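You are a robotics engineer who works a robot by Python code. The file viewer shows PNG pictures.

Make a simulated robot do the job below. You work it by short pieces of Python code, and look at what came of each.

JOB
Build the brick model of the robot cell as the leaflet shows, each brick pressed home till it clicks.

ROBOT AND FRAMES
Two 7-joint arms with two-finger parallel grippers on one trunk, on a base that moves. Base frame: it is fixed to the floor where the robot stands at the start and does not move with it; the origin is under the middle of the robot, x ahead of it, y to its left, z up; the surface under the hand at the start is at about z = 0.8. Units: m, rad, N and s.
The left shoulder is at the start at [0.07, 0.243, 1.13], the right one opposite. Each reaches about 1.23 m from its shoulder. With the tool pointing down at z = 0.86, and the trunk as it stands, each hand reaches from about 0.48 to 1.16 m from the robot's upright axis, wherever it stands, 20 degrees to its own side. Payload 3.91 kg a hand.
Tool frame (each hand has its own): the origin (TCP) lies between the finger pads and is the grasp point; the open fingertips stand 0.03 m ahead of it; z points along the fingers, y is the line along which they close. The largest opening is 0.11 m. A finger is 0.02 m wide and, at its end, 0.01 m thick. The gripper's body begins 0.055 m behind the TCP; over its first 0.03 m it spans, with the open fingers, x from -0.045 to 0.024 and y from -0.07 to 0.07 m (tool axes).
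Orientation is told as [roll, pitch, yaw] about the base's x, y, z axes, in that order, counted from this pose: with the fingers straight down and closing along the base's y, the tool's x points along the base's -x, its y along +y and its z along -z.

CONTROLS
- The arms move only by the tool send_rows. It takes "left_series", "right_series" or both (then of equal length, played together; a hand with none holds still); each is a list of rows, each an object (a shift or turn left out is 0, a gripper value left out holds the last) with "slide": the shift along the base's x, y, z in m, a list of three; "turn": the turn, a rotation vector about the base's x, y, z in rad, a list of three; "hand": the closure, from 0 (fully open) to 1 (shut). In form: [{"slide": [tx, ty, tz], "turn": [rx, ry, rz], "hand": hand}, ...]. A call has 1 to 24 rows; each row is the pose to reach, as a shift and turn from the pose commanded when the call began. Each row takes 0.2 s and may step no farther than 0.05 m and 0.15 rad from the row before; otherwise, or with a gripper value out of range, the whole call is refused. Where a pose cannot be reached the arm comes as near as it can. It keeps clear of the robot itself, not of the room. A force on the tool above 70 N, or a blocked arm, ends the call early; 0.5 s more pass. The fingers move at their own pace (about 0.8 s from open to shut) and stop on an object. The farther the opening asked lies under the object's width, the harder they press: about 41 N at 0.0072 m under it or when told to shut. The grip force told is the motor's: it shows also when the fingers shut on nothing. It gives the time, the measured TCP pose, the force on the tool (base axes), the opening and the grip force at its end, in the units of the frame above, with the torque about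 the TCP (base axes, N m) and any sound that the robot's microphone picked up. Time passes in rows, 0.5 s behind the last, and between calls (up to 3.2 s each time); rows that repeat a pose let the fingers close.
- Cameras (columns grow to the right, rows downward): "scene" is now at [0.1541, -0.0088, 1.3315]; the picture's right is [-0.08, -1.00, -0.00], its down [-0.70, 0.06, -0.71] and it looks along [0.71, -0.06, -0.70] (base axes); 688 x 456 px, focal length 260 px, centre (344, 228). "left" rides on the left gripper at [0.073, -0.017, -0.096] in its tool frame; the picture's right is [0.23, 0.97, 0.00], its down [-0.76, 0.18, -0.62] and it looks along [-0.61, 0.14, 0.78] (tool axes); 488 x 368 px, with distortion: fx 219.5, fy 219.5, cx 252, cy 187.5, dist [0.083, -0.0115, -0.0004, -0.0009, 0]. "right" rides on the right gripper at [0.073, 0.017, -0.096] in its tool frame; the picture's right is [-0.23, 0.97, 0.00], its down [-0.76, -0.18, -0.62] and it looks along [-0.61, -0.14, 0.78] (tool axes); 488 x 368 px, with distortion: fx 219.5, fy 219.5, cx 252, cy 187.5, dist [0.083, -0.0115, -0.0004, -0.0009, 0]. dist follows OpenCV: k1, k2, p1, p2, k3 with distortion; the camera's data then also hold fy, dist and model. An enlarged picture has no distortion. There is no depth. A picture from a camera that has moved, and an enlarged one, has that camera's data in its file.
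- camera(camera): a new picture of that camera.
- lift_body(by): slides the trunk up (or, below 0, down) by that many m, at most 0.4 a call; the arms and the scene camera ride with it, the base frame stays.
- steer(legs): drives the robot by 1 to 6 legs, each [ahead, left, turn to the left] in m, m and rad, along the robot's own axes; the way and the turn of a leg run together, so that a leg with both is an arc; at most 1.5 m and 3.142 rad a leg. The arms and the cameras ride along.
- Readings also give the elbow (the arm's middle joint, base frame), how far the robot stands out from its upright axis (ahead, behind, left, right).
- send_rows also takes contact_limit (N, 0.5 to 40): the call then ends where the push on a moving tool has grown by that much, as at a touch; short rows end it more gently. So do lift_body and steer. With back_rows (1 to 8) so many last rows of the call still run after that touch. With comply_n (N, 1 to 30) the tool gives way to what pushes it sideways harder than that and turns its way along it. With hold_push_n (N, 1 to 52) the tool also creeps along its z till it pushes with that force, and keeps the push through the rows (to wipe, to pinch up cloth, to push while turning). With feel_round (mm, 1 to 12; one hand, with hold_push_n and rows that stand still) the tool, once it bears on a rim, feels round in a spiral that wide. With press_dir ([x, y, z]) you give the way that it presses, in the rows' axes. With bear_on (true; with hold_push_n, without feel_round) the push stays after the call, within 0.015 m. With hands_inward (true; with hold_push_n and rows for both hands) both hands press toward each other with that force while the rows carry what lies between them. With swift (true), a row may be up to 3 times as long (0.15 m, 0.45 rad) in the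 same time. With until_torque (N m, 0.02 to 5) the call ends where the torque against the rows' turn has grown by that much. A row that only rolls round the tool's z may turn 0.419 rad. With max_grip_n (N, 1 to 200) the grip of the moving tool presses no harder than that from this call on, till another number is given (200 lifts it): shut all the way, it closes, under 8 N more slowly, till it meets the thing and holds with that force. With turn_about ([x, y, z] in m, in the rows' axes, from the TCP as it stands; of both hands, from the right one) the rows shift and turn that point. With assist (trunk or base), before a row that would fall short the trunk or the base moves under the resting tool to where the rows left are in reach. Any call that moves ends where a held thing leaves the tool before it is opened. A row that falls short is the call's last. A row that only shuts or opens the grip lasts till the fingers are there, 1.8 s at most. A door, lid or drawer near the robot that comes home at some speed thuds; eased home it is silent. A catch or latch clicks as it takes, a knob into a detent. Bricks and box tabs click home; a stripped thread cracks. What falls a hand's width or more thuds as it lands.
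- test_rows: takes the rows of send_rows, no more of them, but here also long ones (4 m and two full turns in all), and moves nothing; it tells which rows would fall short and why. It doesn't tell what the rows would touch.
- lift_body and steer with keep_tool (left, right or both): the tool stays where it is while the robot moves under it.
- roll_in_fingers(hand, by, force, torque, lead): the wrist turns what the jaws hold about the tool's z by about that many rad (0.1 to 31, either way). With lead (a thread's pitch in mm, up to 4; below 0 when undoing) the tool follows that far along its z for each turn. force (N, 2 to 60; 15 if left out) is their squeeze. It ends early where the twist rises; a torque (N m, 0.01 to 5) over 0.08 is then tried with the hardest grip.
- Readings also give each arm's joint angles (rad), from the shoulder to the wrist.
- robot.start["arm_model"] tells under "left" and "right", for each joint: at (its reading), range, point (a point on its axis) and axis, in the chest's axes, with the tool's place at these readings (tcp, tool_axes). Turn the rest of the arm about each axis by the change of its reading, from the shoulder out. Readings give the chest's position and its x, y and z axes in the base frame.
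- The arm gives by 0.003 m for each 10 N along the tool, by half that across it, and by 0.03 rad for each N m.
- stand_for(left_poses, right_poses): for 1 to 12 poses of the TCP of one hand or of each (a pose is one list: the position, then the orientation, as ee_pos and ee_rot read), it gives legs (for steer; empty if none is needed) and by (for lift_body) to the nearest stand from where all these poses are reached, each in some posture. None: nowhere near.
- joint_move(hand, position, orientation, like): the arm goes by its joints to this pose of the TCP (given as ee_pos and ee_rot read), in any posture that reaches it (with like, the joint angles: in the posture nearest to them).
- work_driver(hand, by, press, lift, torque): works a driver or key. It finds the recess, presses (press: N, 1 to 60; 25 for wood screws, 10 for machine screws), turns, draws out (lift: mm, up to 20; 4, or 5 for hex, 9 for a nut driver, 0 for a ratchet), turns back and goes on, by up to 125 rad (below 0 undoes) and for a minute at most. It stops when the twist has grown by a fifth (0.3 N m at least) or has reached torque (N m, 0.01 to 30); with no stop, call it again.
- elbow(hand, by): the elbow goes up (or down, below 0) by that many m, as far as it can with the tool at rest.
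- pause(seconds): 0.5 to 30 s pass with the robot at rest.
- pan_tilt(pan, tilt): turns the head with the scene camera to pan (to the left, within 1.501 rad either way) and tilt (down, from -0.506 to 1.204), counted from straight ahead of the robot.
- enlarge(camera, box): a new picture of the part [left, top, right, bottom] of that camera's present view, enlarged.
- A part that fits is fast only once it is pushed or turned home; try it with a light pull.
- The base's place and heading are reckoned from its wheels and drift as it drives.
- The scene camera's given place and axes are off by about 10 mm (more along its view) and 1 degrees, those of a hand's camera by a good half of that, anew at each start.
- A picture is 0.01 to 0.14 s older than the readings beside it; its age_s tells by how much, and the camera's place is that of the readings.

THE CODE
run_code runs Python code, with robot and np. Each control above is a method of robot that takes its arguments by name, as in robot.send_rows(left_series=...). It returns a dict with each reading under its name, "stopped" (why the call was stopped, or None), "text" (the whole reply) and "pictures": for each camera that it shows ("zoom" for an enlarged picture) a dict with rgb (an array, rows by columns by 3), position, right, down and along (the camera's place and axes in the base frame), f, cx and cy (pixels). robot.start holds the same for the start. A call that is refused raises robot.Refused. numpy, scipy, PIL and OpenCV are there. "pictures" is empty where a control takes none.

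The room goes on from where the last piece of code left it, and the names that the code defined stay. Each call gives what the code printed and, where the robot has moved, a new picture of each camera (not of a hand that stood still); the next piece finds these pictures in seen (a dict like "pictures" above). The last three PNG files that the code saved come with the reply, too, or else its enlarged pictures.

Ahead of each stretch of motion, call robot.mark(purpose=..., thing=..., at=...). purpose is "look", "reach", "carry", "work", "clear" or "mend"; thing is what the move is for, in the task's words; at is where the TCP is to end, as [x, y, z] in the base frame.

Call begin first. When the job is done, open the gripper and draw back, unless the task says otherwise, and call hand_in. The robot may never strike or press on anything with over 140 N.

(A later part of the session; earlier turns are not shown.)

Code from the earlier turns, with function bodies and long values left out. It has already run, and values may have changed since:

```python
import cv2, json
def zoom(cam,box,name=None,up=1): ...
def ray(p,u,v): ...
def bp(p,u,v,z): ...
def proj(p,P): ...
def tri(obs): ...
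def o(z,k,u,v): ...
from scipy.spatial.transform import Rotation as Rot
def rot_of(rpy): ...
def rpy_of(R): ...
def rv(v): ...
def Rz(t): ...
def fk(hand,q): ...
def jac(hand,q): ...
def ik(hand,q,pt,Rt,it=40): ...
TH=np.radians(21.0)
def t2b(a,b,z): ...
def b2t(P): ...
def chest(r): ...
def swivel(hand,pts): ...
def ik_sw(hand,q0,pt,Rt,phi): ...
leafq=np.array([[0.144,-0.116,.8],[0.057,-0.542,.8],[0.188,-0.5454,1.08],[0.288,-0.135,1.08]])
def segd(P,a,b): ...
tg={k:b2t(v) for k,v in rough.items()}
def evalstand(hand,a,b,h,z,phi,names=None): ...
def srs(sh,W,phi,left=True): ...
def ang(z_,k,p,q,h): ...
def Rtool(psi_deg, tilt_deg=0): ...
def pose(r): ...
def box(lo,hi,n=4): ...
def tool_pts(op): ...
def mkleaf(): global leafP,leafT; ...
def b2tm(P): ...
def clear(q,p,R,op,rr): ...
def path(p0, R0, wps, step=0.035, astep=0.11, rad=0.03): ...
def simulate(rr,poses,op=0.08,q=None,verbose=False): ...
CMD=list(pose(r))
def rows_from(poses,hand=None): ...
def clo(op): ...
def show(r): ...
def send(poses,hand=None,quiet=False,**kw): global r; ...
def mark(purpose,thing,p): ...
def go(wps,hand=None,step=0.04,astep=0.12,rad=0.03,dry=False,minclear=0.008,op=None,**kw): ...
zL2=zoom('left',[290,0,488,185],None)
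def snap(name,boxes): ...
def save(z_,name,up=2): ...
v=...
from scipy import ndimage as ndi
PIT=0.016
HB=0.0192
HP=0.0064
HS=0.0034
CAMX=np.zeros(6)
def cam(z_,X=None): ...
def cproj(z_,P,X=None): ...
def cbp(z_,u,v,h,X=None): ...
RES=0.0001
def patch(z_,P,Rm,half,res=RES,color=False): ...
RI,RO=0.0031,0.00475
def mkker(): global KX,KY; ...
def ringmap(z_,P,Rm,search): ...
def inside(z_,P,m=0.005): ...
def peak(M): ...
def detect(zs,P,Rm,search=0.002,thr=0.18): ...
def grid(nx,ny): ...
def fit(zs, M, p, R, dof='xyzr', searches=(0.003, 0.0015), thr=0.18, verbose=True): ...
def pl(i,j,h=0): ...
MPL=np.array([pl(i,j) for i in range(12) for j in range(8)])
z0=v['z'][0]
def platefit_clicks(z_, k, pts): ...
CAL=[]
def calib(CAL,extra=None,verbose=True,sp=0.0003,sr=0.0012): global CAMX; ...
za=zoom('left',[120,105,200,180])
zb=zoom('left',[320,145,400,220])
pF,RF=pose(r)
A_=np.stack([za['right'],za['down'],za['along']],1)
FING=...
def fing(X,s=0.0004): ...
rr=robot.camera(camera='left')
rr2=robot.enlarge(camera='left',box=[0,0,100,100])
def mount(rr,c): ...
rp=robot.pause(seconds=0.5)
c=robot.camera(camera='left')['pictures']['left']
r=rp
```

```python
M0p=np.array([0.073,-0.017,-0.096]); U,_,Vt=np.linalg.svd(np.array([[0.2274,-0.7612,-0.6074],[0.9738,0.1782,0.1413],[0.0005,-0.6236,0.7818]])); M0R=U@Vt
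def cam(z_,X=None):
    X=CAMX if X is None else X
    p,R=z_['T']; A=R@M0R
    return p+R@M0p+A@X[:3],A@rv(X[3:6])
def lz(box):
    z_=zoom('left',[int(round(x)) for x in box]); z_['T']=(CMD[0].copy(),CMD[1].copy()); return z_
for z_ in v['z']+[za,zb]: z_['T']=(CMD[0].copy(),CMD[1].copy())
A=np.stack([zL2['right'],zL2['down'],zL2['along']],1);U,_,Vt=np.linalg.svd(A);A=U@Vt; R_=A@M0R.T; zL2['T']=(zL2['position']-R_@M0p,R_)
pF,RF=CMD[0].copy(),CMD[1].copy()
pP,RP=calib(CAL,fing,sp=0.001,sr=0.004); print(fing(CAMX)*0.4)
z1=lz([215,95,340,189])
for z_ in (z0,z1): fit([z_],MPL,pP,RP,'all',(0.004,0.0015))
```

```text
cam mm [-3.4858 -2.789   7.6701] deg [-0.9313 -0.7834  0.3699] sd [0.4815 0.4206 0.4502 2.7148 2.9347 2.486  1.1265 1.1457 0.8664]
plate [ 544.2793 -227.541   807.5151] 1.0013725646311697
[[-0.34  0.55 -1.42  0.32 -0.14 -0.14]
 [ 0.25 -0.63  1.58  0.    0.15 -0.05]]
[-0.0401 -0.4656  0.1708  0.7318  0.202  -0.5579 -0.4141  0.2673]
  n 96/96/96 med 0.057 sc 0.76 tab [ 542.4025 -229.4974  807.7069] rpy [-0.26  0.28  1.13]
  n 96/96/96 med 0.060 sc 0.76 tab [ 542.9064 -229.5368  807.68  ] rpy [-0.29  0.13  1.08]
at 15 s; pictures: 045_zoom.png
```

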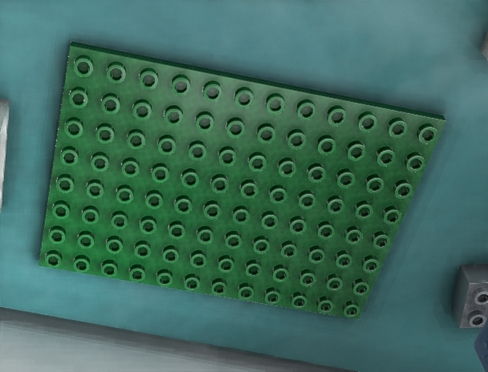

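```python
pP,RP,_=fit([z0],MPL,pP,RP,'xyzr',(0.004,0.0015))
ZT=pP[2]-HP-HS
SPEC=dict(G1=(4,2,HB,106.5),T1=(2,2,HB,-8),Y=(2,2,HB,-5),G2=(4,2,HB,28.4),W1=(4,1,2*HB,3),B1=(3,1,HB,8),T4=(4,2,HB,1.5),K1=(4,2,HB,-8.8),U=(2,2,HB,12.8),K2=(2,2,HB,7.6),P12=(12,2,HP,67),
 W4=(4,1,2*HB,2.2),K3=(4,2,HB,86),T2=(2,2,HB,-5),B2=(3,1,HB,93.7),P4=(4,2,HP,10),SL=(2,2,HB,-21),W2=(4,1,2*HB,85.6),O=(2,2,HB,12.5),W3=(4,1,2*HB,19.8))
def model(n):
    nx,ny=SPEC[n][:2]; M=grid(nx,ny)
    return M[M[:,1]>0] if n=='SL' else M
def coarse(zs,M,p,R,search=0.012,dang=5):
    best=(-9,)
    maps=[]
    for m in M:
        c=[z_ for z_ in zs if inside(z_,p+R@m)]
        if c: maps.append((m,ringmap(max(c,key=lambda z:z['f']),p+R@m,R,search)))
    if not maps: return p,R,0
    for a in np.radians(np.arange(-dang,dang+.1,0.5)):
        S_=sum(ndi.shift(mp,-((Rz(a)@m-m)[[1,0]])/RES,order=0) for m,mp in maps)/len(maps)
        i,j=np.unravel_index(S_.argmax(),S_.shape);n=S_.shape[0]//2
        if S_[i,j]>best[0]: best=(S_[i,j],p+R@[(j-n)*RES,(i-n)*RES,0],R@Rz(a))
    return best[1],best[2],best[0]
def draw(im,z_,M,p,R,k,h=None,size=None,col=(255,0,0)):
    t=np.linspace(0,2*np.pi,25);C=np.c_[np.cos(t),np.sin(t),0*t]*RO
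    for m in M: cv2.polylines(im,[(cproj(z_,p+(m+C)@R.T)*k*16-8).astype(np.int32)],False,col,1,cv2.LINE_AA,4)
    if size is not None:
        a,b=np.array(size)*PIT/2-0.0001
        for zz in(-HS,-HS-h):
            Q=np.array([[a,b,zz],[-a,b,zz],[-a,-b,zz],[a,-b,zz]]);cv2.polylines(im,[(cproj(z_,p+Q@R.T)*k*16-8).astype(np.int32)],True,(255,255,0),1,cv2.LINE_AA,4)
def up(z_,k=2): return cv2.resize(z_['rgb'],None,fx=k,fy=k,interpolation=cv2.INTER_CUBIC)
OBJ={}
tg['W2']=np.array([.2273,-.0633,.84]);tg['O']=np.array([.1787,-.0438,.82]);tg['W3']=np.array([.0906,-.0696,.84])
for n,(nx,ny,h,an) in SPEC.items():
    p=t2b(tg[n][0]+.006,tg[n][1]-.005,ZT+h+HS);R=Rz(TH+np.radians(an))
    if n=='SL': p=p-R@[0,.008,0]
    if n not in('W2','O','W3','B2','G1'):
        p1,R1_,s=coarse(v['z']+[za,zb],model(n),p,R,0.013); print(n,round(float(s),2),((b2t(p1)-b2t(p))*1e3).round(1),end=' ')
        p,R,ob=fit(v['z']+[za,zb],model(n),p1,R1_,'xyr',(0.0015,))
    OBJ[n]=[p,R]
zf=lz([0,0,488,368]);im=up(zf,3)
for n,(p,R) in OBJ.items():
    if n not in('W2','O','W3'): draw(im,zf,model(n),p,R,3,SPEC[n][2],SPEC[n][:2])
draw(im,zf,MPL,pP,RP,3,HP,(8,12))
save(im[:700],'a.png',1)
```

```text
n 96/96/96 med 0.115 sc 0.76 tab [ 542.6823 -229.402   807.1581] rpy [0.   0.   1.21]
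T1 0.8 [  0.9 -12.2   0. ]   n 4/4/4 med 0.090 sc 0.82 tab [497.5862 -62.3532 819.9581] rpy [ 0.   0.  -7.7]
Y 0.77 [  1.  -11.2   0. ]   n 4/4/4 med 0.036 sc 0.77 tab [432.8583 -43.9944 819.9581] rpy [ 0.    0.   -3.66]
G2 0.73 [ 1.6 -8.1  0. ]   n 8/8/8 med 0.056 sc 0.74 tab [326.0724 -51.3772 819.9581] rpy [ 0.    0.   26.93]
W1 0.72 [  0.7 -10.1   0. ]   n 4/4/4 med 0.022 sc 0.76 tab [ 410.2309 -125.4916  839.1581] rpy [0.  0.  2.4]
B1 0.71 [-0.2 -9.5  0. ]   n 3/3/3 med 0.039 sc 0.71 tab [ 372.9561 -169.1365  819.9581] rpy [0.  0.  6.8]
T4 0.82 [-0.5 -9.2  0. ]   n 8/8/8 med 0.038 sc 0.82 tab [ 388.7595 -213.4218  819.9581] rpy [0.   0.   0.03]
K1 0.44 [ -1.1 -10.1   0. ]   n 8/8/8 med 0.088 sc 0.46 tab [ 392.4603 -280.4665  819.9581] rpy [  0.     0.   -10.07]
U 0.75 [ -2.2 -10.3   0. ]   n 4/4/4 med 0.049 sc 0.75 tab [ 375.9258 -363.5776  819.9581] rpy [0.   0.   7.84]
K2 0.77 [ -1.9 -11.6   0. ]   n 4/4/4 med 0.063 sc 0.78 tab [ 436.4831 -360.1902  819.9581] rpy [0.   0.   6.36]
P12 0.68 [ 5.1 -0.8  0. ]   n 12/22/24 med 0.335 sc 0.83 tab [ 449.4017 -494.8203  807.1581] rpy [ 0.    0.   66.03]
W4 0.76 [ 1.4 -2.8  0. ]   n 4/4/4 med 0.030 sc 0.76 tab [ 549.1738 -358.1957  839.1581] rpy [0.   0.   2.53]
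K3 0.5 [ 0.6 -3.   0. ]   n 6/6/8 med 0.064 sc 0.67 tab [ 548.7587 -430.1161  819.9581] rpy [ 0.    0.   85.82]
T2 0.81 [ 0.6 -3.4  0. ]   n 4/4/4 med 0.036 sc 0.82 tab [ 609.8256 -404.5684  819.9581] rpy [ 0.    0.   -3.78]
P4 0.72 [ 2.9 -3.1  0. ]   n 8/8/8 med 0.103 sc 0.72 tab [ 574.749  -539.522   807.1581] rpy [0.   0.   9.79]
SL 0.78 [5.3 3.4 0. ]   n 2/2/2 med 0.062 sc 0.79 tab [ 539.6841 -603.1702  819.9581] rpy [  0.     0.   -22.11]
at 15 s; pictures: a.png
```

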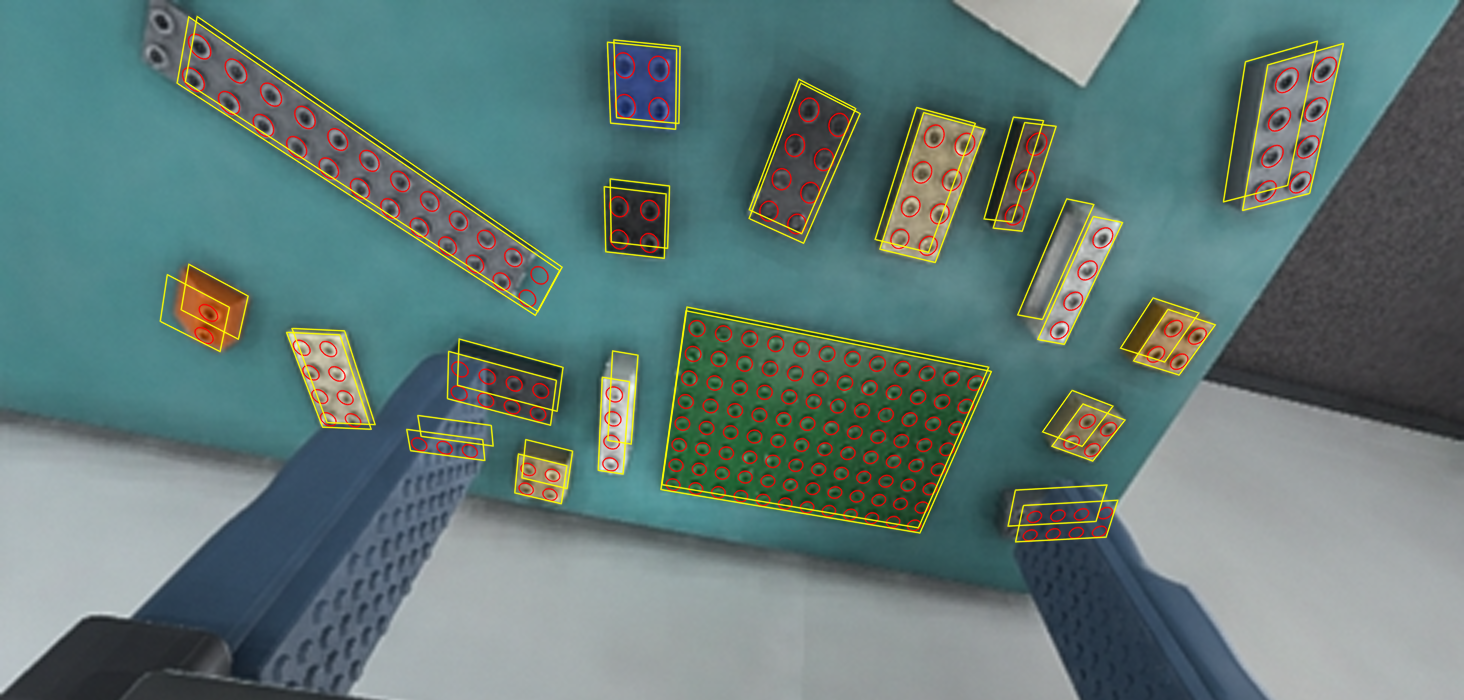

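```python
p,R=OBJ['P12'];OBJ['P12']=list(fit(v['z'],model('P12'),p-R@[PIT,0,0],R,'xyr',(0.003,0.0015))[:2])
print('edge',b2t(cbp(zf,200/3,448/3,ZT)),b2t(cbp(zf,1030/3,592/3,ZT)),'foot',b2t(cbp(zf,1085/3,87/3,ZT)),ZT)
leafq[:,0]+=0.004; leafq[:,1]-=0.008; mkleaf()
def yaw_t(R): return np.degrees(np.arctan2(R[1,0],R[0,0])-TH)
def look_at(P,half):
    # one enlarged picture round the points P
    t={'T':(CMD[0],CMD[1]),'f':219.5,'cx':252.,'cy':187.5}
    P=np.atleast_2d(P); Q=np.vstack([P+[a,b,0] for a in(-half,half) for b in(-half,half)])
    uv=cproj(t,Q); x=(uv-[252,187.5])/219.5; r2=(x**2).sum(1,keepdims=True); uv=x*(1+.083*r2-.0115*r2**2)*219.5+[252,187.5]
    lo=np.maximum(uv.min(0),0);hi=np.minimum(uv.max(0),[488,368]);return lz([*lo,*hi])
def see(n,dof='xyzr',searches=(0.005,0.0015),name='a.png'):
    p,R=OBJ[n];M=model(n);z_=look_at(p+M@R.T,0.016)
    p,R,s=coarse([z_],M,p,R,searches[0],3)
    p,R,ob=fit([z_],M,p,R,dof,searches[1:]);OBJ[n]=[p,R]
    im=up(z_);draw(im,z_,M,p,R,2,SPEC[n][2],SPEC[n][:2]);save(im,name,1);return z_
p,R=OBJ['K3'];Rg=Rtool(yaw_t(R)-90);Pg=np.r_[p[:2],ZT+0.0355]
mark('reach','black 2x4 brick',Pg)
go([(Pg+[0,0,.10],Rg),(Pg+[0,0,.042],Rg)],hand=clo(0.078),op=0.078)
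```

```text
n 11/24/24 med 0.372 sc 0.83 tab [ 442.8971 -509.4609  807.1581] rpy [ 0.    0.   66.01]
edge [ 0.6486 -0.6388  0.7974] [ 0.645  -0.0219  0.7974] foot [ 0.3308 -0.1509  0.7974] 0.7973580537060888
sim 10 {'arm': 0.148, 'grip': 0.123, 'wall': 0.047, 'jl': 0.52, 'sw': 11.0, 'err': 0.0}
t 17.9 stop None tab [ 0.5461 -0.4282  0.8759] rpy [ 0.23  0.   -4.16] err mm [-3.2  0.8  1. ] [0.22 0.07 0.02] 
  F [-0.6, 0.2, -0.4] T [-0.03, -0.01, 0.01] op 0.0781 gf 0.0 sw 12.0 chest z 1.4271 clear [0.149 0.231 0.051]
  > left joints allow a turn about the tool's z of: [1.047, -4.887]
at 18 s; pictures: scene, left
```

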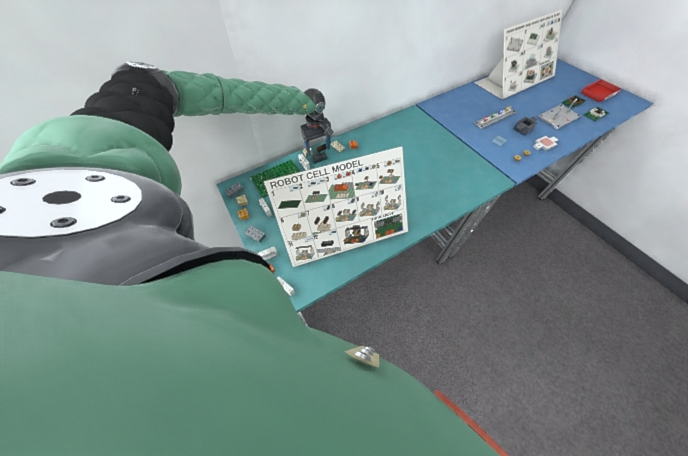

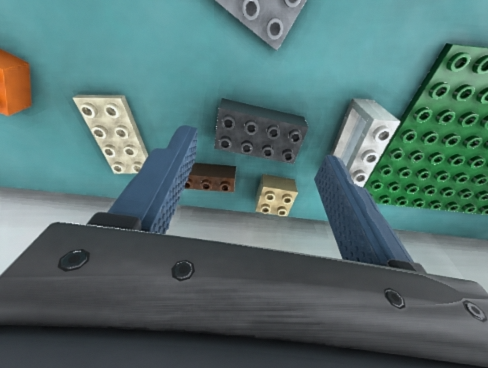

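```python
old={k:[x.copy() for x in w] for k,w in OBJ.items()}
for n in ['B2','T2','P4','W4','K3']:
    print(n,b2t(old[n][0])*1e3);see(n,name='a.png' if n!='W4' else 'b.png')
zp=[lz([380,40,488,130]),lz([365,120,488,215])]
p_,R_,s=coarse(zp,MPL,pP,RP,0.006,1)
p_,R_,ob=fit(zp,MPL,p_,R_,'all',(0.002,0.0015)); print(b2t(pP)*1e3)
CAL.append(ob)
A=np.stack([zp[0]['right'],zp[0]['down'],zp[0]['along']],1);R_=A@M0R.T;print('from cam',(zp[0]['position']-R_@M0p-CMD[0])*1e3,np.degrees(Rot.from_matrix(R_@CMD[1].T).as_rotvec()))
```

```text
B2 [ 596.4962 -465.497   819.9581]
  n 3/3/3 med 0.013 sc 0.57 tab [ 599.5108 -467.4577  820.0952] rpy [ 0.   0.  92.9]
T2 [ 609.8256 -404.5684  819.9581]
  n 4/4/4 med 0.018 sc 0.78 tab [ 612.6645 -404.3053  819.5537] rpy [ 0.    0.   -3.93]
P4 [ 574.749  -539.522   807.1581]
  n 8/8/8 med 0.041 sc 0.73 tab [ 576.7692 -538.379   807.4088] rpy [0.   0.   9.62]
W4 [ 549.1738 -358.1957  839.1581]
  n 3/3/4 med 0.037 sc 0.70 tab [ 552.0266 -358.0967  839.0468] rpy [0.   0.   2.19]
K3 [ 548.7587 -430.1161  819.9581]
  n 8/8/8 med 0.029 sc 0.74 tab [ 551.3352 -429.6179  819.8436] rpy [ 0.    0.   85.67]
  n 35/35/96 med 0.027 sc 0.79 tab [ 546.5476 -229.1603  806.287 ] rpy [-0.16 -0.01  0.91]
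[ 542.6823 -229.402   807.1581]
from cam [-1.6098  1.971   1.5089] [0.1775 0.0436 0.0746]
at 18 s; pictures: b.png, a.png
```

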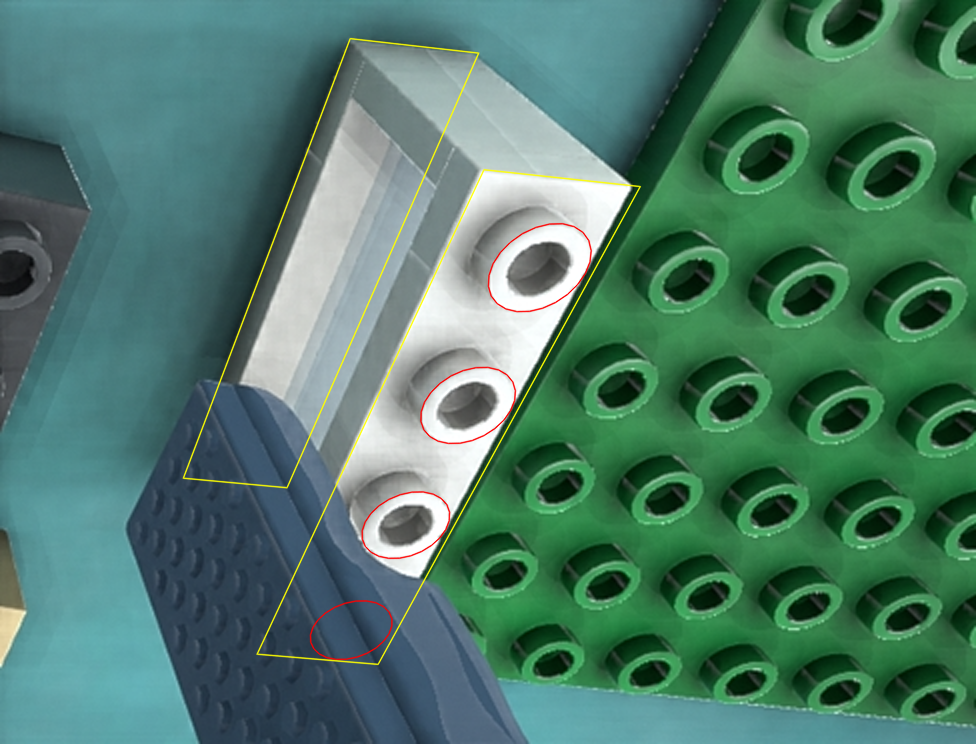

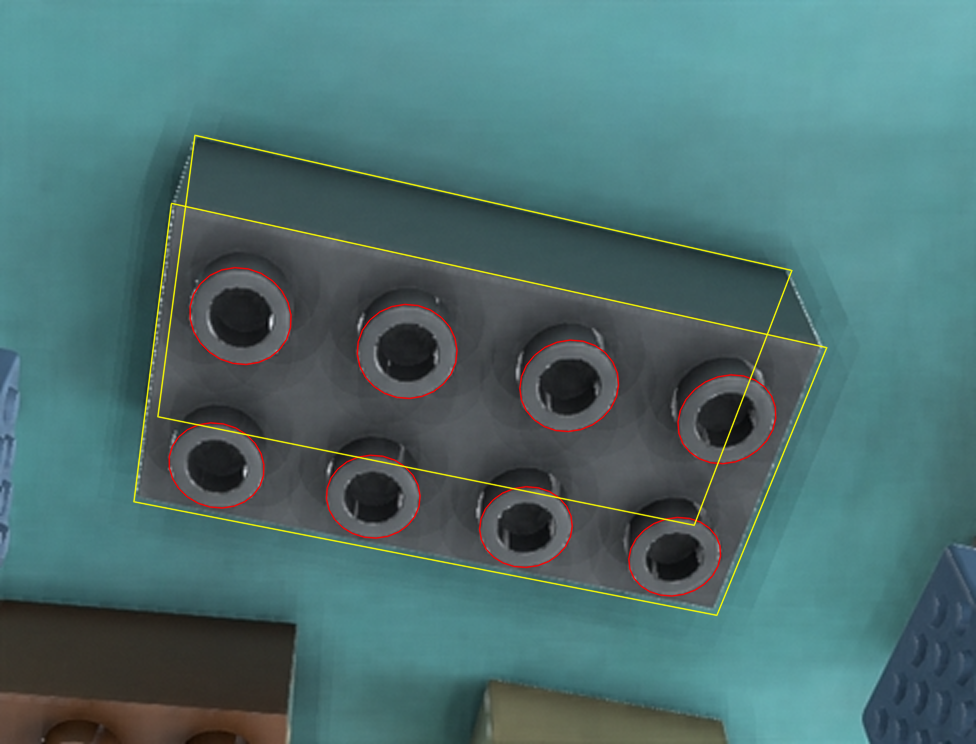

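```python
ZT=0.7972
def grasp(Pg,Rg,h=1.0,step=0.025):
    pp=path(CMD[0],CMD[1],[(Pg,Rg)],step=step)
    q,o_=simulate(r,pp,op=r['left_opening']); assert min(o_['arm'],o_['grip'],o_['wall'])>0.0,o_
    send(pp+[pp[-1]]*2,[None]*(len(pp)+1)+[h])
def inhand(n,guess=None,name='a.png',dof='all',searches=(0.004,0.0015),zs=None):
    p,R=guess if guess is not None else held()
    M=model(n); 
    if zs is None: zs=[look_at(p+M@R.T,0.012)]
    p,R,s=coarse(zs,M,p,R,searches[0],3)
    p,R,ob=fit(zs,M,p,R,'xyzr',(0.002,),verbose=False)
    p,R,ob=fit(zs,M,p,R,dof,searches[1:])
    global HELD; HELD=(CMD[1].T@(p-CMD[0]),CMD[1].T@R); print('  in tool mm',HELD[0]*1e3)
    z_=zs[0];im=up(z_);draw(im,z_,M,p,R,2,SPEC[n][2],SPEC[n][:2]);save(im,name,1);return p,R
def held(): return CMD[0]+CMD[1]@HELD[0],CMD[1]@HELD[1]
p,R=OBJ['K3'];Rg=Rtool(yaw_t(R)-90);Pg=np.r_[p[:2],ZT+0.0355]
mark('reach','black 2x4 brick',Pg)
grasp(Pg,Rg)
inhand('K3',OBJ['K3'])
```

```text
t 19.9 stop None tab [ 0.5496 -0.4293  0.8331] rpy [ 0.17 -0.11 -4.5 ] err mm [-1.8 -0.3  0.4] [ 0.2  -0.06 -0.17] 
  F [0.2, -0.5, 0.7] T [0.0, 0.03, 0.04] op 0.0626 gf 41.2 sw 13.0 chest z 1.4271 clear [0.132 0.25  0.047]
  > left_mean force: [-0.06, 0.05, 0.46]
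  > left joints allow a turn about the tool's z of: [1.047, -4.887]
  n 8/8/8 med 0.029 sc 0.68 tab [ 551.3763 -429.3559  821.2793] rpy [-0.44  0.24 85.8 ]
  in tool mm [-0.0212  0.2644 11.4207]
at 20 s; pictures: scene, left, a.png
```

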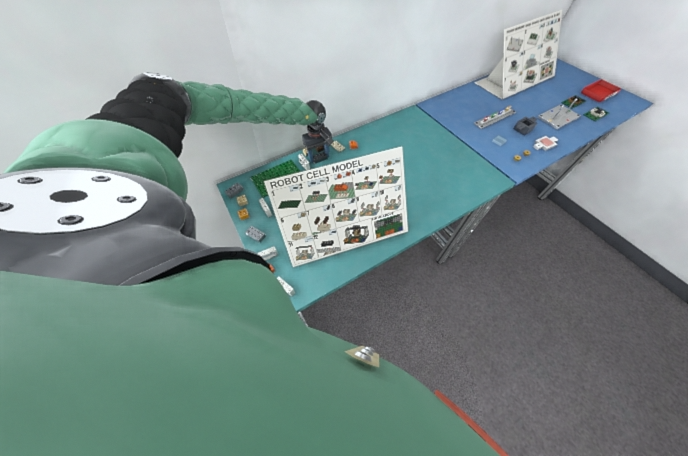

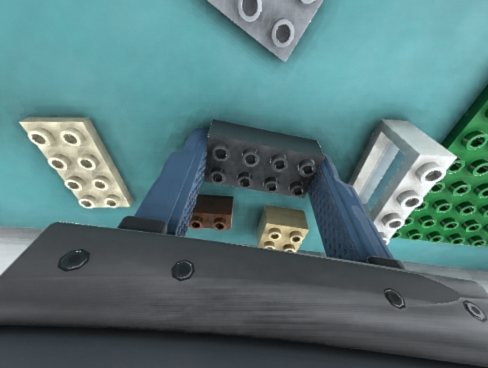

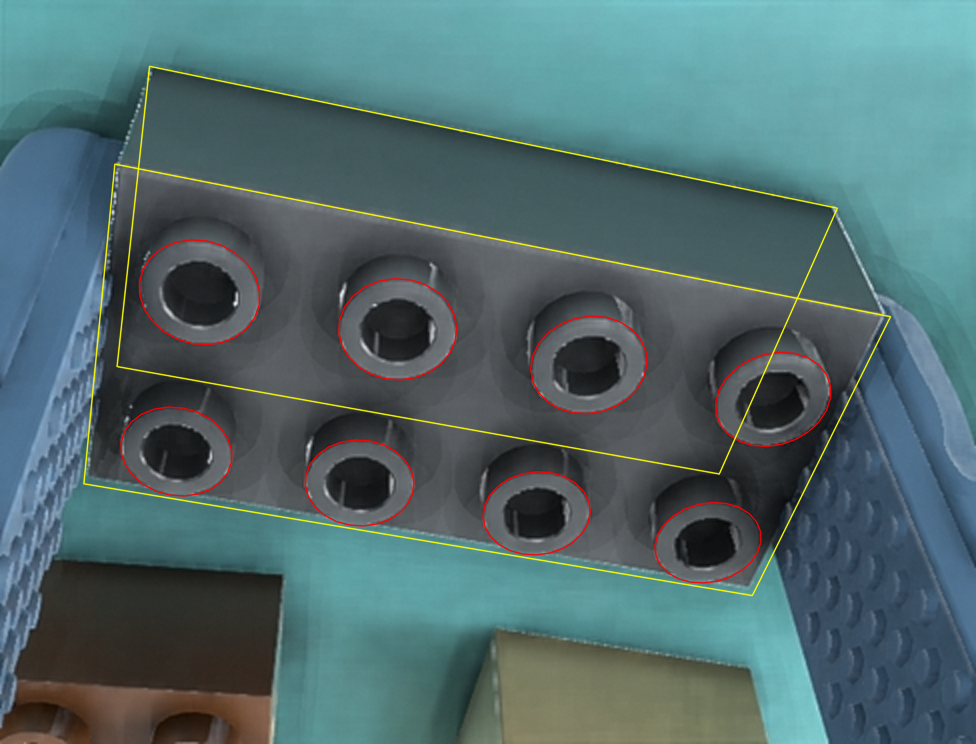

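```python
HS=0.0036
pP=t2b(.5455,-.2292,.8070);RP=Rz(TH+np.radians(0.95))
def tool_for(pb,Rb):
    R=Rb@HELD[1].T; return pb-R@HELD[0],R
def target(i,j,h,rot):
    # stud-top centre of the piece when home; h = its top above the plate's top
    return pP+RP@pl(i,j,h),RP@Rz(np.radians(rot))
TGT=(5.5,5.5,HB,90)
pb,Rb=target(*TGT);Pt,Rt=tool_for(pb,Rb)
mark('carry','black 2x4 brick',Pt)
zc=ZT+0.10
go([(np.r_[CMD[0][:2],zc],CMD[1]),(np.r_[Pt[:2],zc],Rt),(Pt+[0,0,.014],Rt)],rad=0.025,step=0.035)
```

```text
sim 10 {'arm': 0.14, 'grip': 0.213, 'wall': 0.018, 'jl': 0.88, 'sw': 23.0, 'err': 0.0}
t 22.5 stop None tab [ 0.5746 -0.2278  0.8518] rpy [0.23 0.4  0.77] err mm [-3.2  0.1  0.2] [ 0.01 -0.04 -0.05] 
  F [-0.1, 0.3, -0.9] T [-0.02, -0.04, 0.01] op 0.0626 gf 41.3 sw 23.0 chest z 1.4316 clear [0.175 0.223 0.02 ]
  > left joints allow a turn about the tool's z of: [1.047, -4.712]
at 23 s; pictures: scene, left
```

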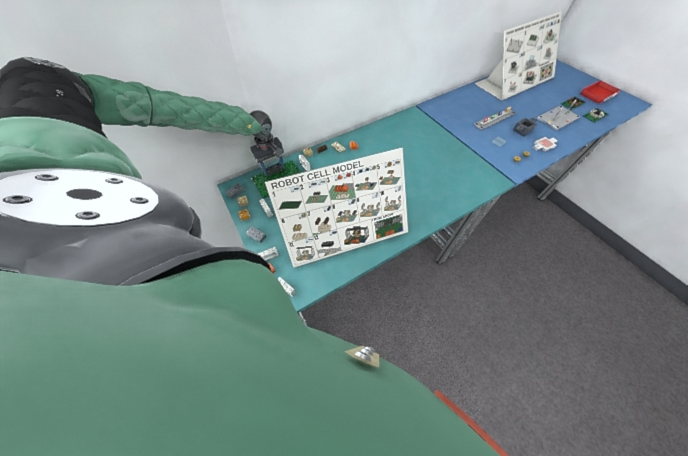

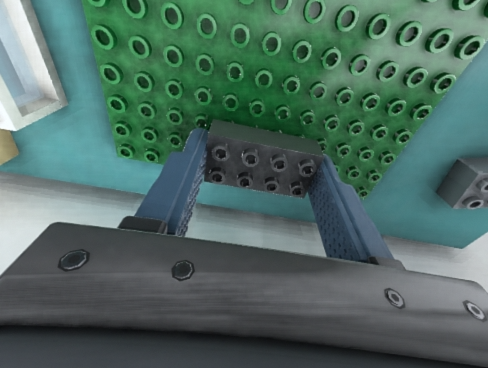

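```python
PLACED={}   # name: (i,j,h,rot)
def assembly():
    # visible-candidate stud tops of the whole model, in the plate frame
    S_=[MPL]; 
    for n,(i,j,h,rot) in PLACED.items(): S_.append(pl(i,j,h)+model(n)@Rz(np.radians(rot)).T)
    S_=np.vstack(S_); return S_
def boxes_placed():
    B=[]
    for n,(i,j,h,rot) in PLACED.items():
        nx,ny,hh=SPEC[n][:3]; s=np.abs(Rz(np.radians(rot))@[nx*PIT/2,ny*PIT/2,0]); c=pl(i,j,h-HS)
        B.append((c-s-[0,0,hh],c+s))
    return B
def hits(o_,P,lo,hi):
    d=P-o_; 
    with np.errstate(divide='ignore',invalid='ignore'):
        t1=(lo-o_)/d;t2=(hi-o_)/d
    tn=np.nanmax(np.minimum(t1,t2),1);tf=np.nanmin(np.maximum(t1,t2),1)
    return (tn<tf)&(tn<1)&(tf>0)
def visible(S_,n=None):
    c,_=cam({'T':CMD}); ok=np.ones(len(S_),bool)
    for dx,dy in[(.004,0),(-.004,0),(0,.004),(0,-.004)]:
        Q=S_+[dx,dy,0]
        for lo,hi in boxes_placed(): ok&=~hits(RP.T@(c-pP),Q,lo,hi)
        W=pP+Q@RP.T; Wt=(W-CMD[0])@CMD[1]; ct=CMD[1].T@(c-CMD[0]); op=r['left_opening']/2
        for lo,hi in[([-.0105,op,-.06],[.0105,op+.012,.03]),([-.0105,-op-.012,-.06],[.0105,-op,.03]),([-.045,-.07,-.09],[.024,.07,-.055])]: ok&=~hits(ct,Wt,np.array(lo),np.array(hi))
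        if n:
            p,R=held();nx,ny,hh=SPEC[n][:3];ok&=~hits(R.T@(c-p),(W-p)@R,np.array([-nx*PIT/2,-ny*PIT/2,-HS-hh]),np.array([nx*PIT/2,ny*PIT/2,0]))
    return S_[ok]
def see_plate(n=None,dof='all',search=0.005,name='b.png',boxes=None,update=True):
    global pP,RP
    S_=visible(assembly(),n)
    zs=[lz(b) for b in (boxes or [[90,0,290,152],[240,0,440,152],[60,80,240,217],[280,90,460,227]])]
    S_=np.array([m for m in S_ if any(inside(z_,pP+RP@m) for z_ in zs)])
    p,R=pP,RP
    if search>0.002: p,R,s=coarse(zs,S_,pP,RP,search,1.5)
    p,R,ob=fit(zs,S_,p,R,'xyzr',(0.002,),verbose=False)
    p,R,ob=fit(zs,S_,p,R,dof,(0.0012,))
    if update: pP,RP=p,R
    zf=lz([40,0,460,240]);im=up(zf,2);draw(im,zf,np.array([o_[0] for o_ in ob]),p,R,2)
    if n:
        pb,Rb=p+R@pl(*TGT[:3]),R@Rz(np.radians(TGT[3]));draw(im,zf,[],pb,Rb,2,SPEC[n][2],SPEC[n][:2])
    save(im,name,1); return ob
def offset():
    p,R=held();pb,Rb=target(*TGT)
    hb=SPEC[CUR][2]+HS
    d=RP.T@((p-R@[0,0,hb])-(pb-Rb@[0,0,hb]));a=np.degrees(RP.T@Rot.from_matrix(R@Rb.T).as_rotvec())
    print('offset of underside from home mm',(d*1e3).round(2),'deg',a.round(2)); return d,a
CUR='K3'
inhand(CUR); ob=see_plate(CUR); CAL.append(ob); offset()
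```

```text
n 8/8/8 med 0.022 sc 0.68 tab [ 577.5375 -228.6441  840.1118] rpy [-0.11  0.18 90.82]
  in tool mm [-0.0641  0.2888 11.5087]
  n 51/51/51 med 0.041 sc 0.72 tab [ 545.996  -228.636   807.8884] rpy [-0.09 -0.12  1.13]
offset of underside from home mm [-0.4  -0.72 12.96] deg [-0.09  0.   -0.31]
at 23 s; pictures: a.png, b.png
```

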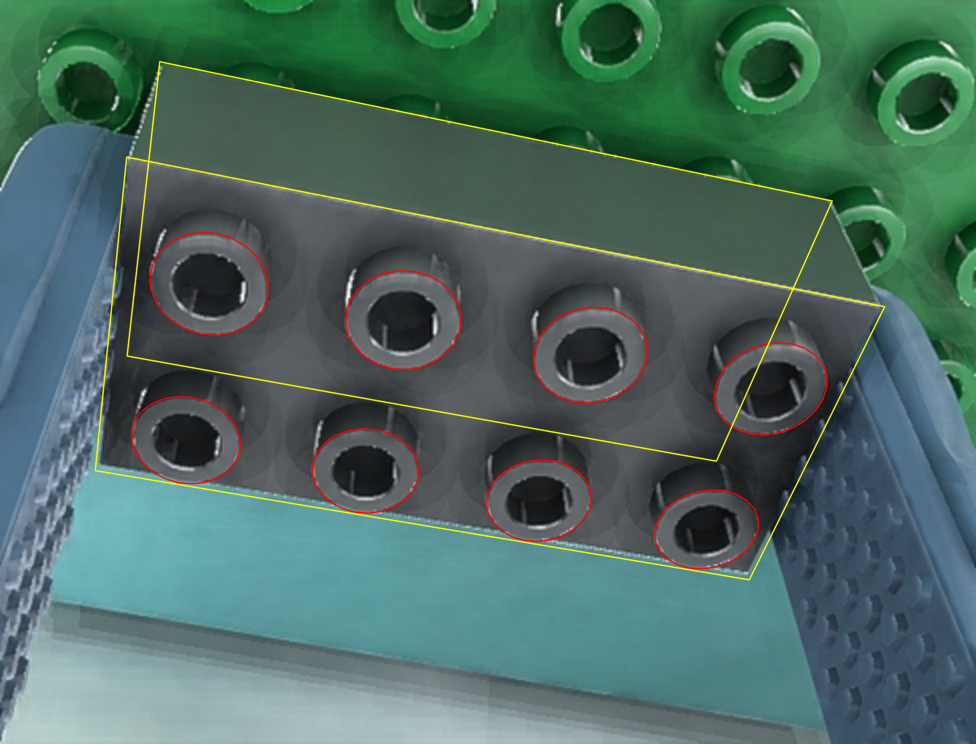

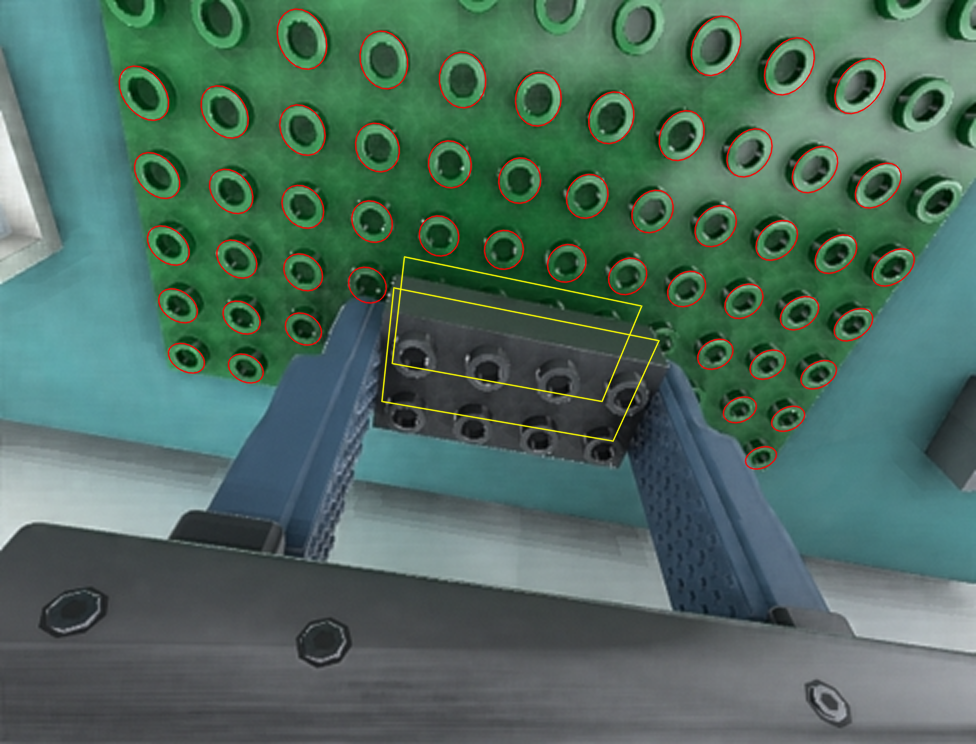

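```python
def lower(dz,n=2,**kw):
    pb,Rb=target(*TGT);Pt,Rt=tool_for(pb+[0,0,dz],Rb)
    p0,R0=CMD[0].copy(),CMD[1].copy()
    poses=[]
    for k in range(1,n+1):
        poses.append((np.r_[Pt[:2],p0[2]+(Pt[2]-p0[2])*[1,.65,.5][min(n-1,2)] if k==1 else p0[2]+(Pt[2]-p0[2])*(1 if k==n else .85)],Rt))
    return send(poses,**kw)
lower(0.0055)
inhand(CUR,searches=(0.002,0.0012)); ob=see_plate(CUR,search=0.002); offset()
```

```text
t 23.4 stop None tab [ 0.5754 -0.2281  0.8452] rpy [0.34 0.52 1.29] err mm [-2.5 -0.8  1. ] [-0.01  0.08  0.16] 
  F [-0.5, 0.3, 0.2] T [0.02, -0.01, 0.02] op 0.0626 gf 40.7 sw 23.0 chest z 1.4316 clear [0.174 0.227 0.019]
  > left joints allow a turn about the tool's z of: [1.047, -4.712]
  n 8/8/8 med 0.024 sc 0.68 tab [ 577.956  -227.9685  832.6417] rpy [-0.12  0.1  91.12]
  in tool mm [-0.0698  0.2943 11.5196]
  n 49/49/49 med 0.039 sc 0.73 tab [ 545.8827 -227.1333  807.5256] rpy [ 0.02 -0.22  0.95]
offset of underside from home mm [ 0.11 -1.4   5.79] deg [-0.11  0.1   0.17]
at 23 s; pictures: scene, left, a.png, b.png
```

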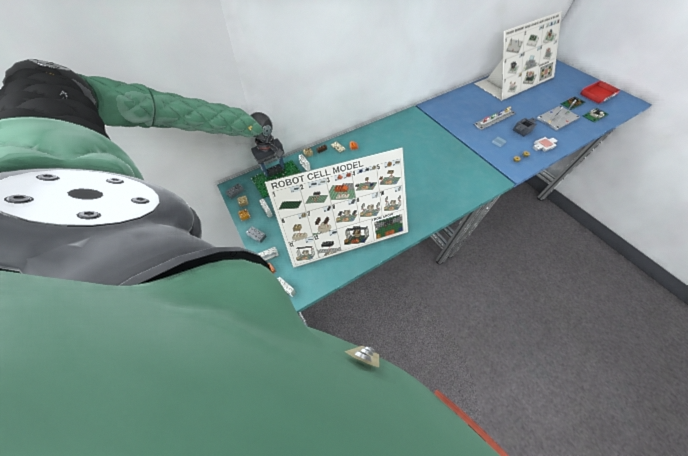

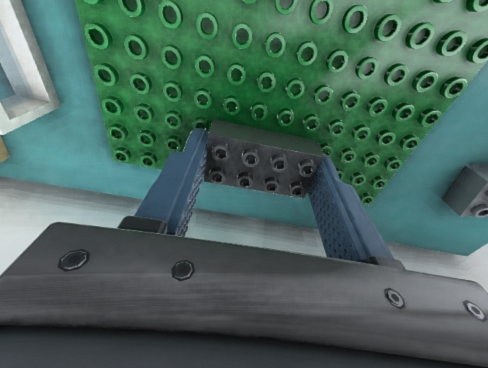

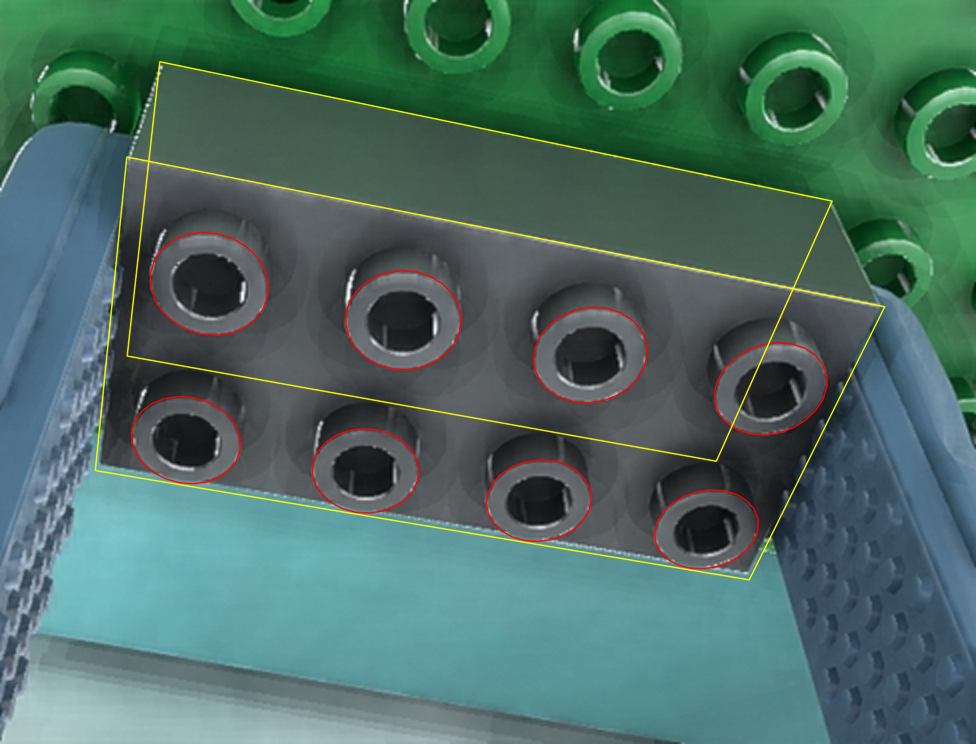

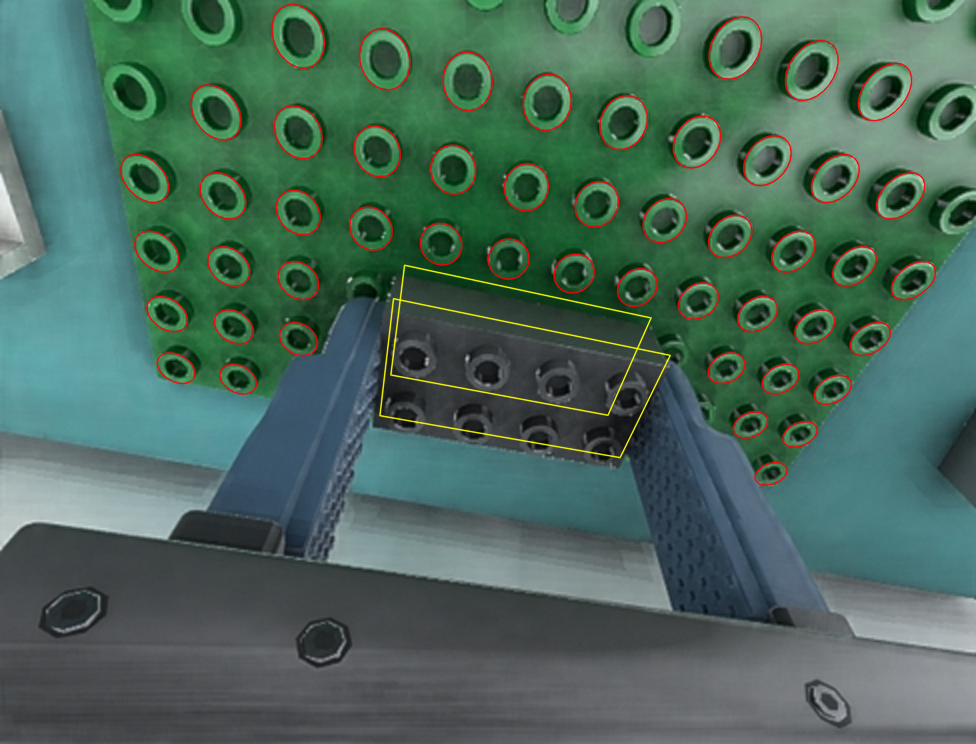

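```python
lower(0.0045,n=1)
inhand(CUR,searches=(0.002,0.0012),name='x.jpg'); ob=see_plate(CUR,search=0.002,name='x.jpg'); offset()
```

```text
t 23.7 stop None tab [ 0.5745 -0.2264  0.8432] rpy [0.4  0.46 1.23] err mm [-3.3 -0.7  0.3] [-0.08  0.09  0.27] 
  F [-0.1, -0.6, 0.9] T [0.0, -0.01, -0.02] op 0.0626 gf 40.6 sw 24.0 chest z 1.4316 clear [0.173 0.226 0.02 ]
  > left joints allow a turn about the tool's z of: [1.047, -4.712]
  n 8/8/8 med 0.027 sc 0.68 tab [ 577.8252 -226.6017  831.3142] rpy [-0.23 -0.05 90.95]
  in tool mm [-0.0912  0.302  11.5543]
  n 49/49/49 med 0.045 sc 0.73 tab [ 546.1538 -226.5653  806.7541] rpy [ 0.12 -0.32  0.78]
offset of underside from home mm [-0.23 -0.45  5.19] deg [-0.07  0.09  0.17]
at 24 s; pictures: scene, 079_zoom.png, 080_zoom.png, 081_zoom.png
```

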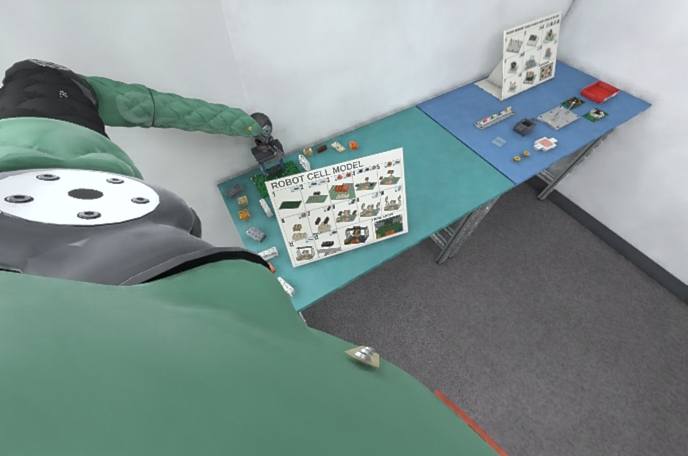

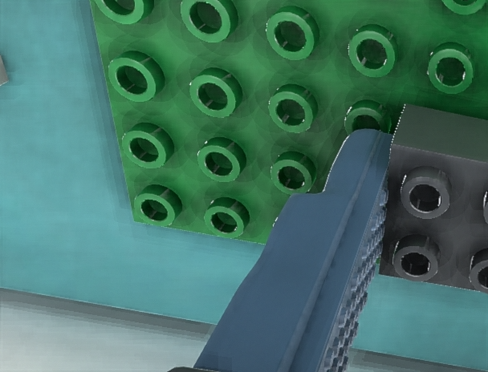

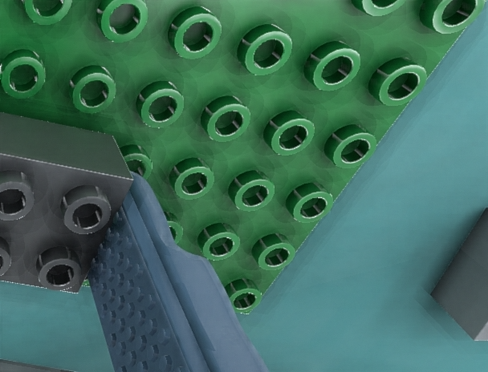

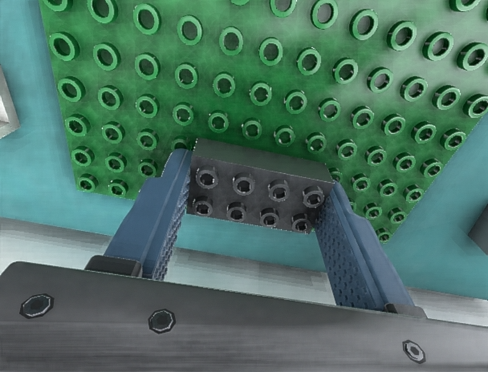

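```python
pb,Rb=target(*TGT);Pt,Rt=tool_for(pb,Rb)
mark('work','black 2x4 brick',Pt)
cmd_before=[CMD[0].copy(),CMD[1].copy()]
send([(np.r_[Pt[:2],CMD[0][2]-d],Rt) for d in(.003,.006,.009,.012,.014)],contact_limit=25)
print(r['text'])
```

```text
t 25.5 stop stopped in row 5 (left hand): the force on the tool changed by as much as was asked; the commanded pose now lies on the row's line, as far along as the tool got tab [ 0.5789 -0.2273  0.8405] rpy [0.23 0.17 0.77] err mm [ 1.1 -0.3 11.6] [-0.23 -0.18 -0.02] 
  F [1.7, -0.5, 3.0] T [-0.24, -0.18, 0.04] op 0.0626 gf 41.0 sw 24.0 chest z 1.4314 clear [0.174 0.231 0.017]
  > left joints allow a turn about the tool's z of: [1.047, -4.712]
  > stopped in row 5 (left hand): the force on the tool changed by as much as was asked; the commanded pose now lies on the row's line, as far along as the tool got
time: 25.5
left_ee_pos: [0.9839, 0.0103, 0.8405]
left_ee_rot: [0.004, 0.003, 0.38]
left_force: [1.7, -0.5, 3.0]
left_torque: [-0.24, -0.18, 0.04]
left_opening: 0.0626
left_grasp_force: 41.0
left_joint angles: [0.908, 1.346, -1.546, 1.459, -1.662, 0.935, -1.84]
left_elbow: [0.7046, 0.312, 1.3333]
right_ee_pos: [0.2551, -0.8046, 1.3765]
right_ee_rot: [-0.002, 0.003, -0.778]
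right_force: [0.5, 0.4, 0.3]
right_torque: [0.03, -0.02, 0.02]
right_opening: 0.1102
right_grasp_force: 0.0
right_joint angles: [1.236, 1.051, -0.864, 2.054, -1.532, 2.007, -2.189]
right_elbow: [-0.2054, -0.8406, 1.3557]
left joints allow a turn about the tool's z of: [1.047, -4.712]
trunk travel left (down, up): [-0.877, 0.063]
robot x, y, heading: [0.0294, -0.0931, -0.783]
stands out: [0.723, 0.27, 0.837, 0.792]
chest position: [0.0419, -0.101, 1.4314]
chest axes: [[0.7112, -0.7029, -0.0076], [0.7029, 0.7113, -0.0017], [0.0066, -0.0042, 1.0]]
head pan, tilt: [0.6, 1.0]
stopped in row 5 (left hand): the force on the tool changed by as much as was asked; the commanded pose now lies on the row's line, as far along as the tool got
at 26 s; pictures: scene
```

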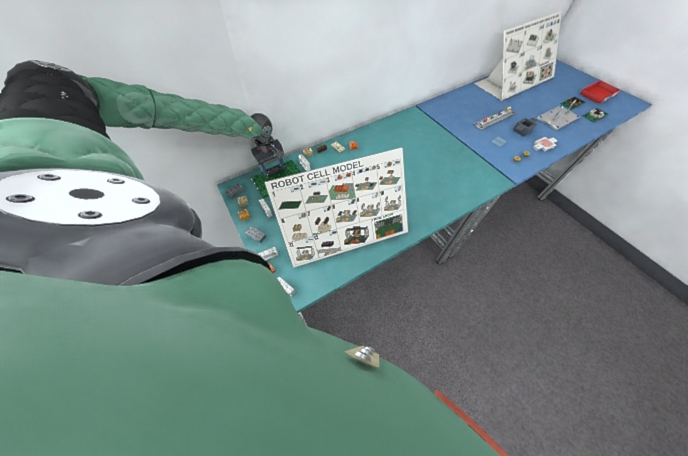

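```python
CMD[0]=np.r_[CMD[0][:2],r['left_ee_pos'][2]-0.0005]
pP_old=pP.copy()
inhand(CUR,searches=(0.003,0.0012)); ob=see_plate(CUR,search=0.006); offset()
save(lz([170,80,350,215]),'c.png',2)
```

```text
n 8/8/8 med 0.031 sc 0.68 tab [ 578.0391 -226.1666  828.47  ] rpy [-0.24 -0.24 90.89]
  in tool mm [-0.0857  0.3037 11.5328]
  n 48/48/48 med 0.045 sc 0.73 tab [ 546.0045 -226.5832  807.4218] rpy [ 0.29 -0.08  0.93]
offset of underside from home mm [ 0.13 -0.02  1.8 ] deg [-0.05 -0.16 -0.04]
at 26 s; pictures: a.png, b.png, c.png
```

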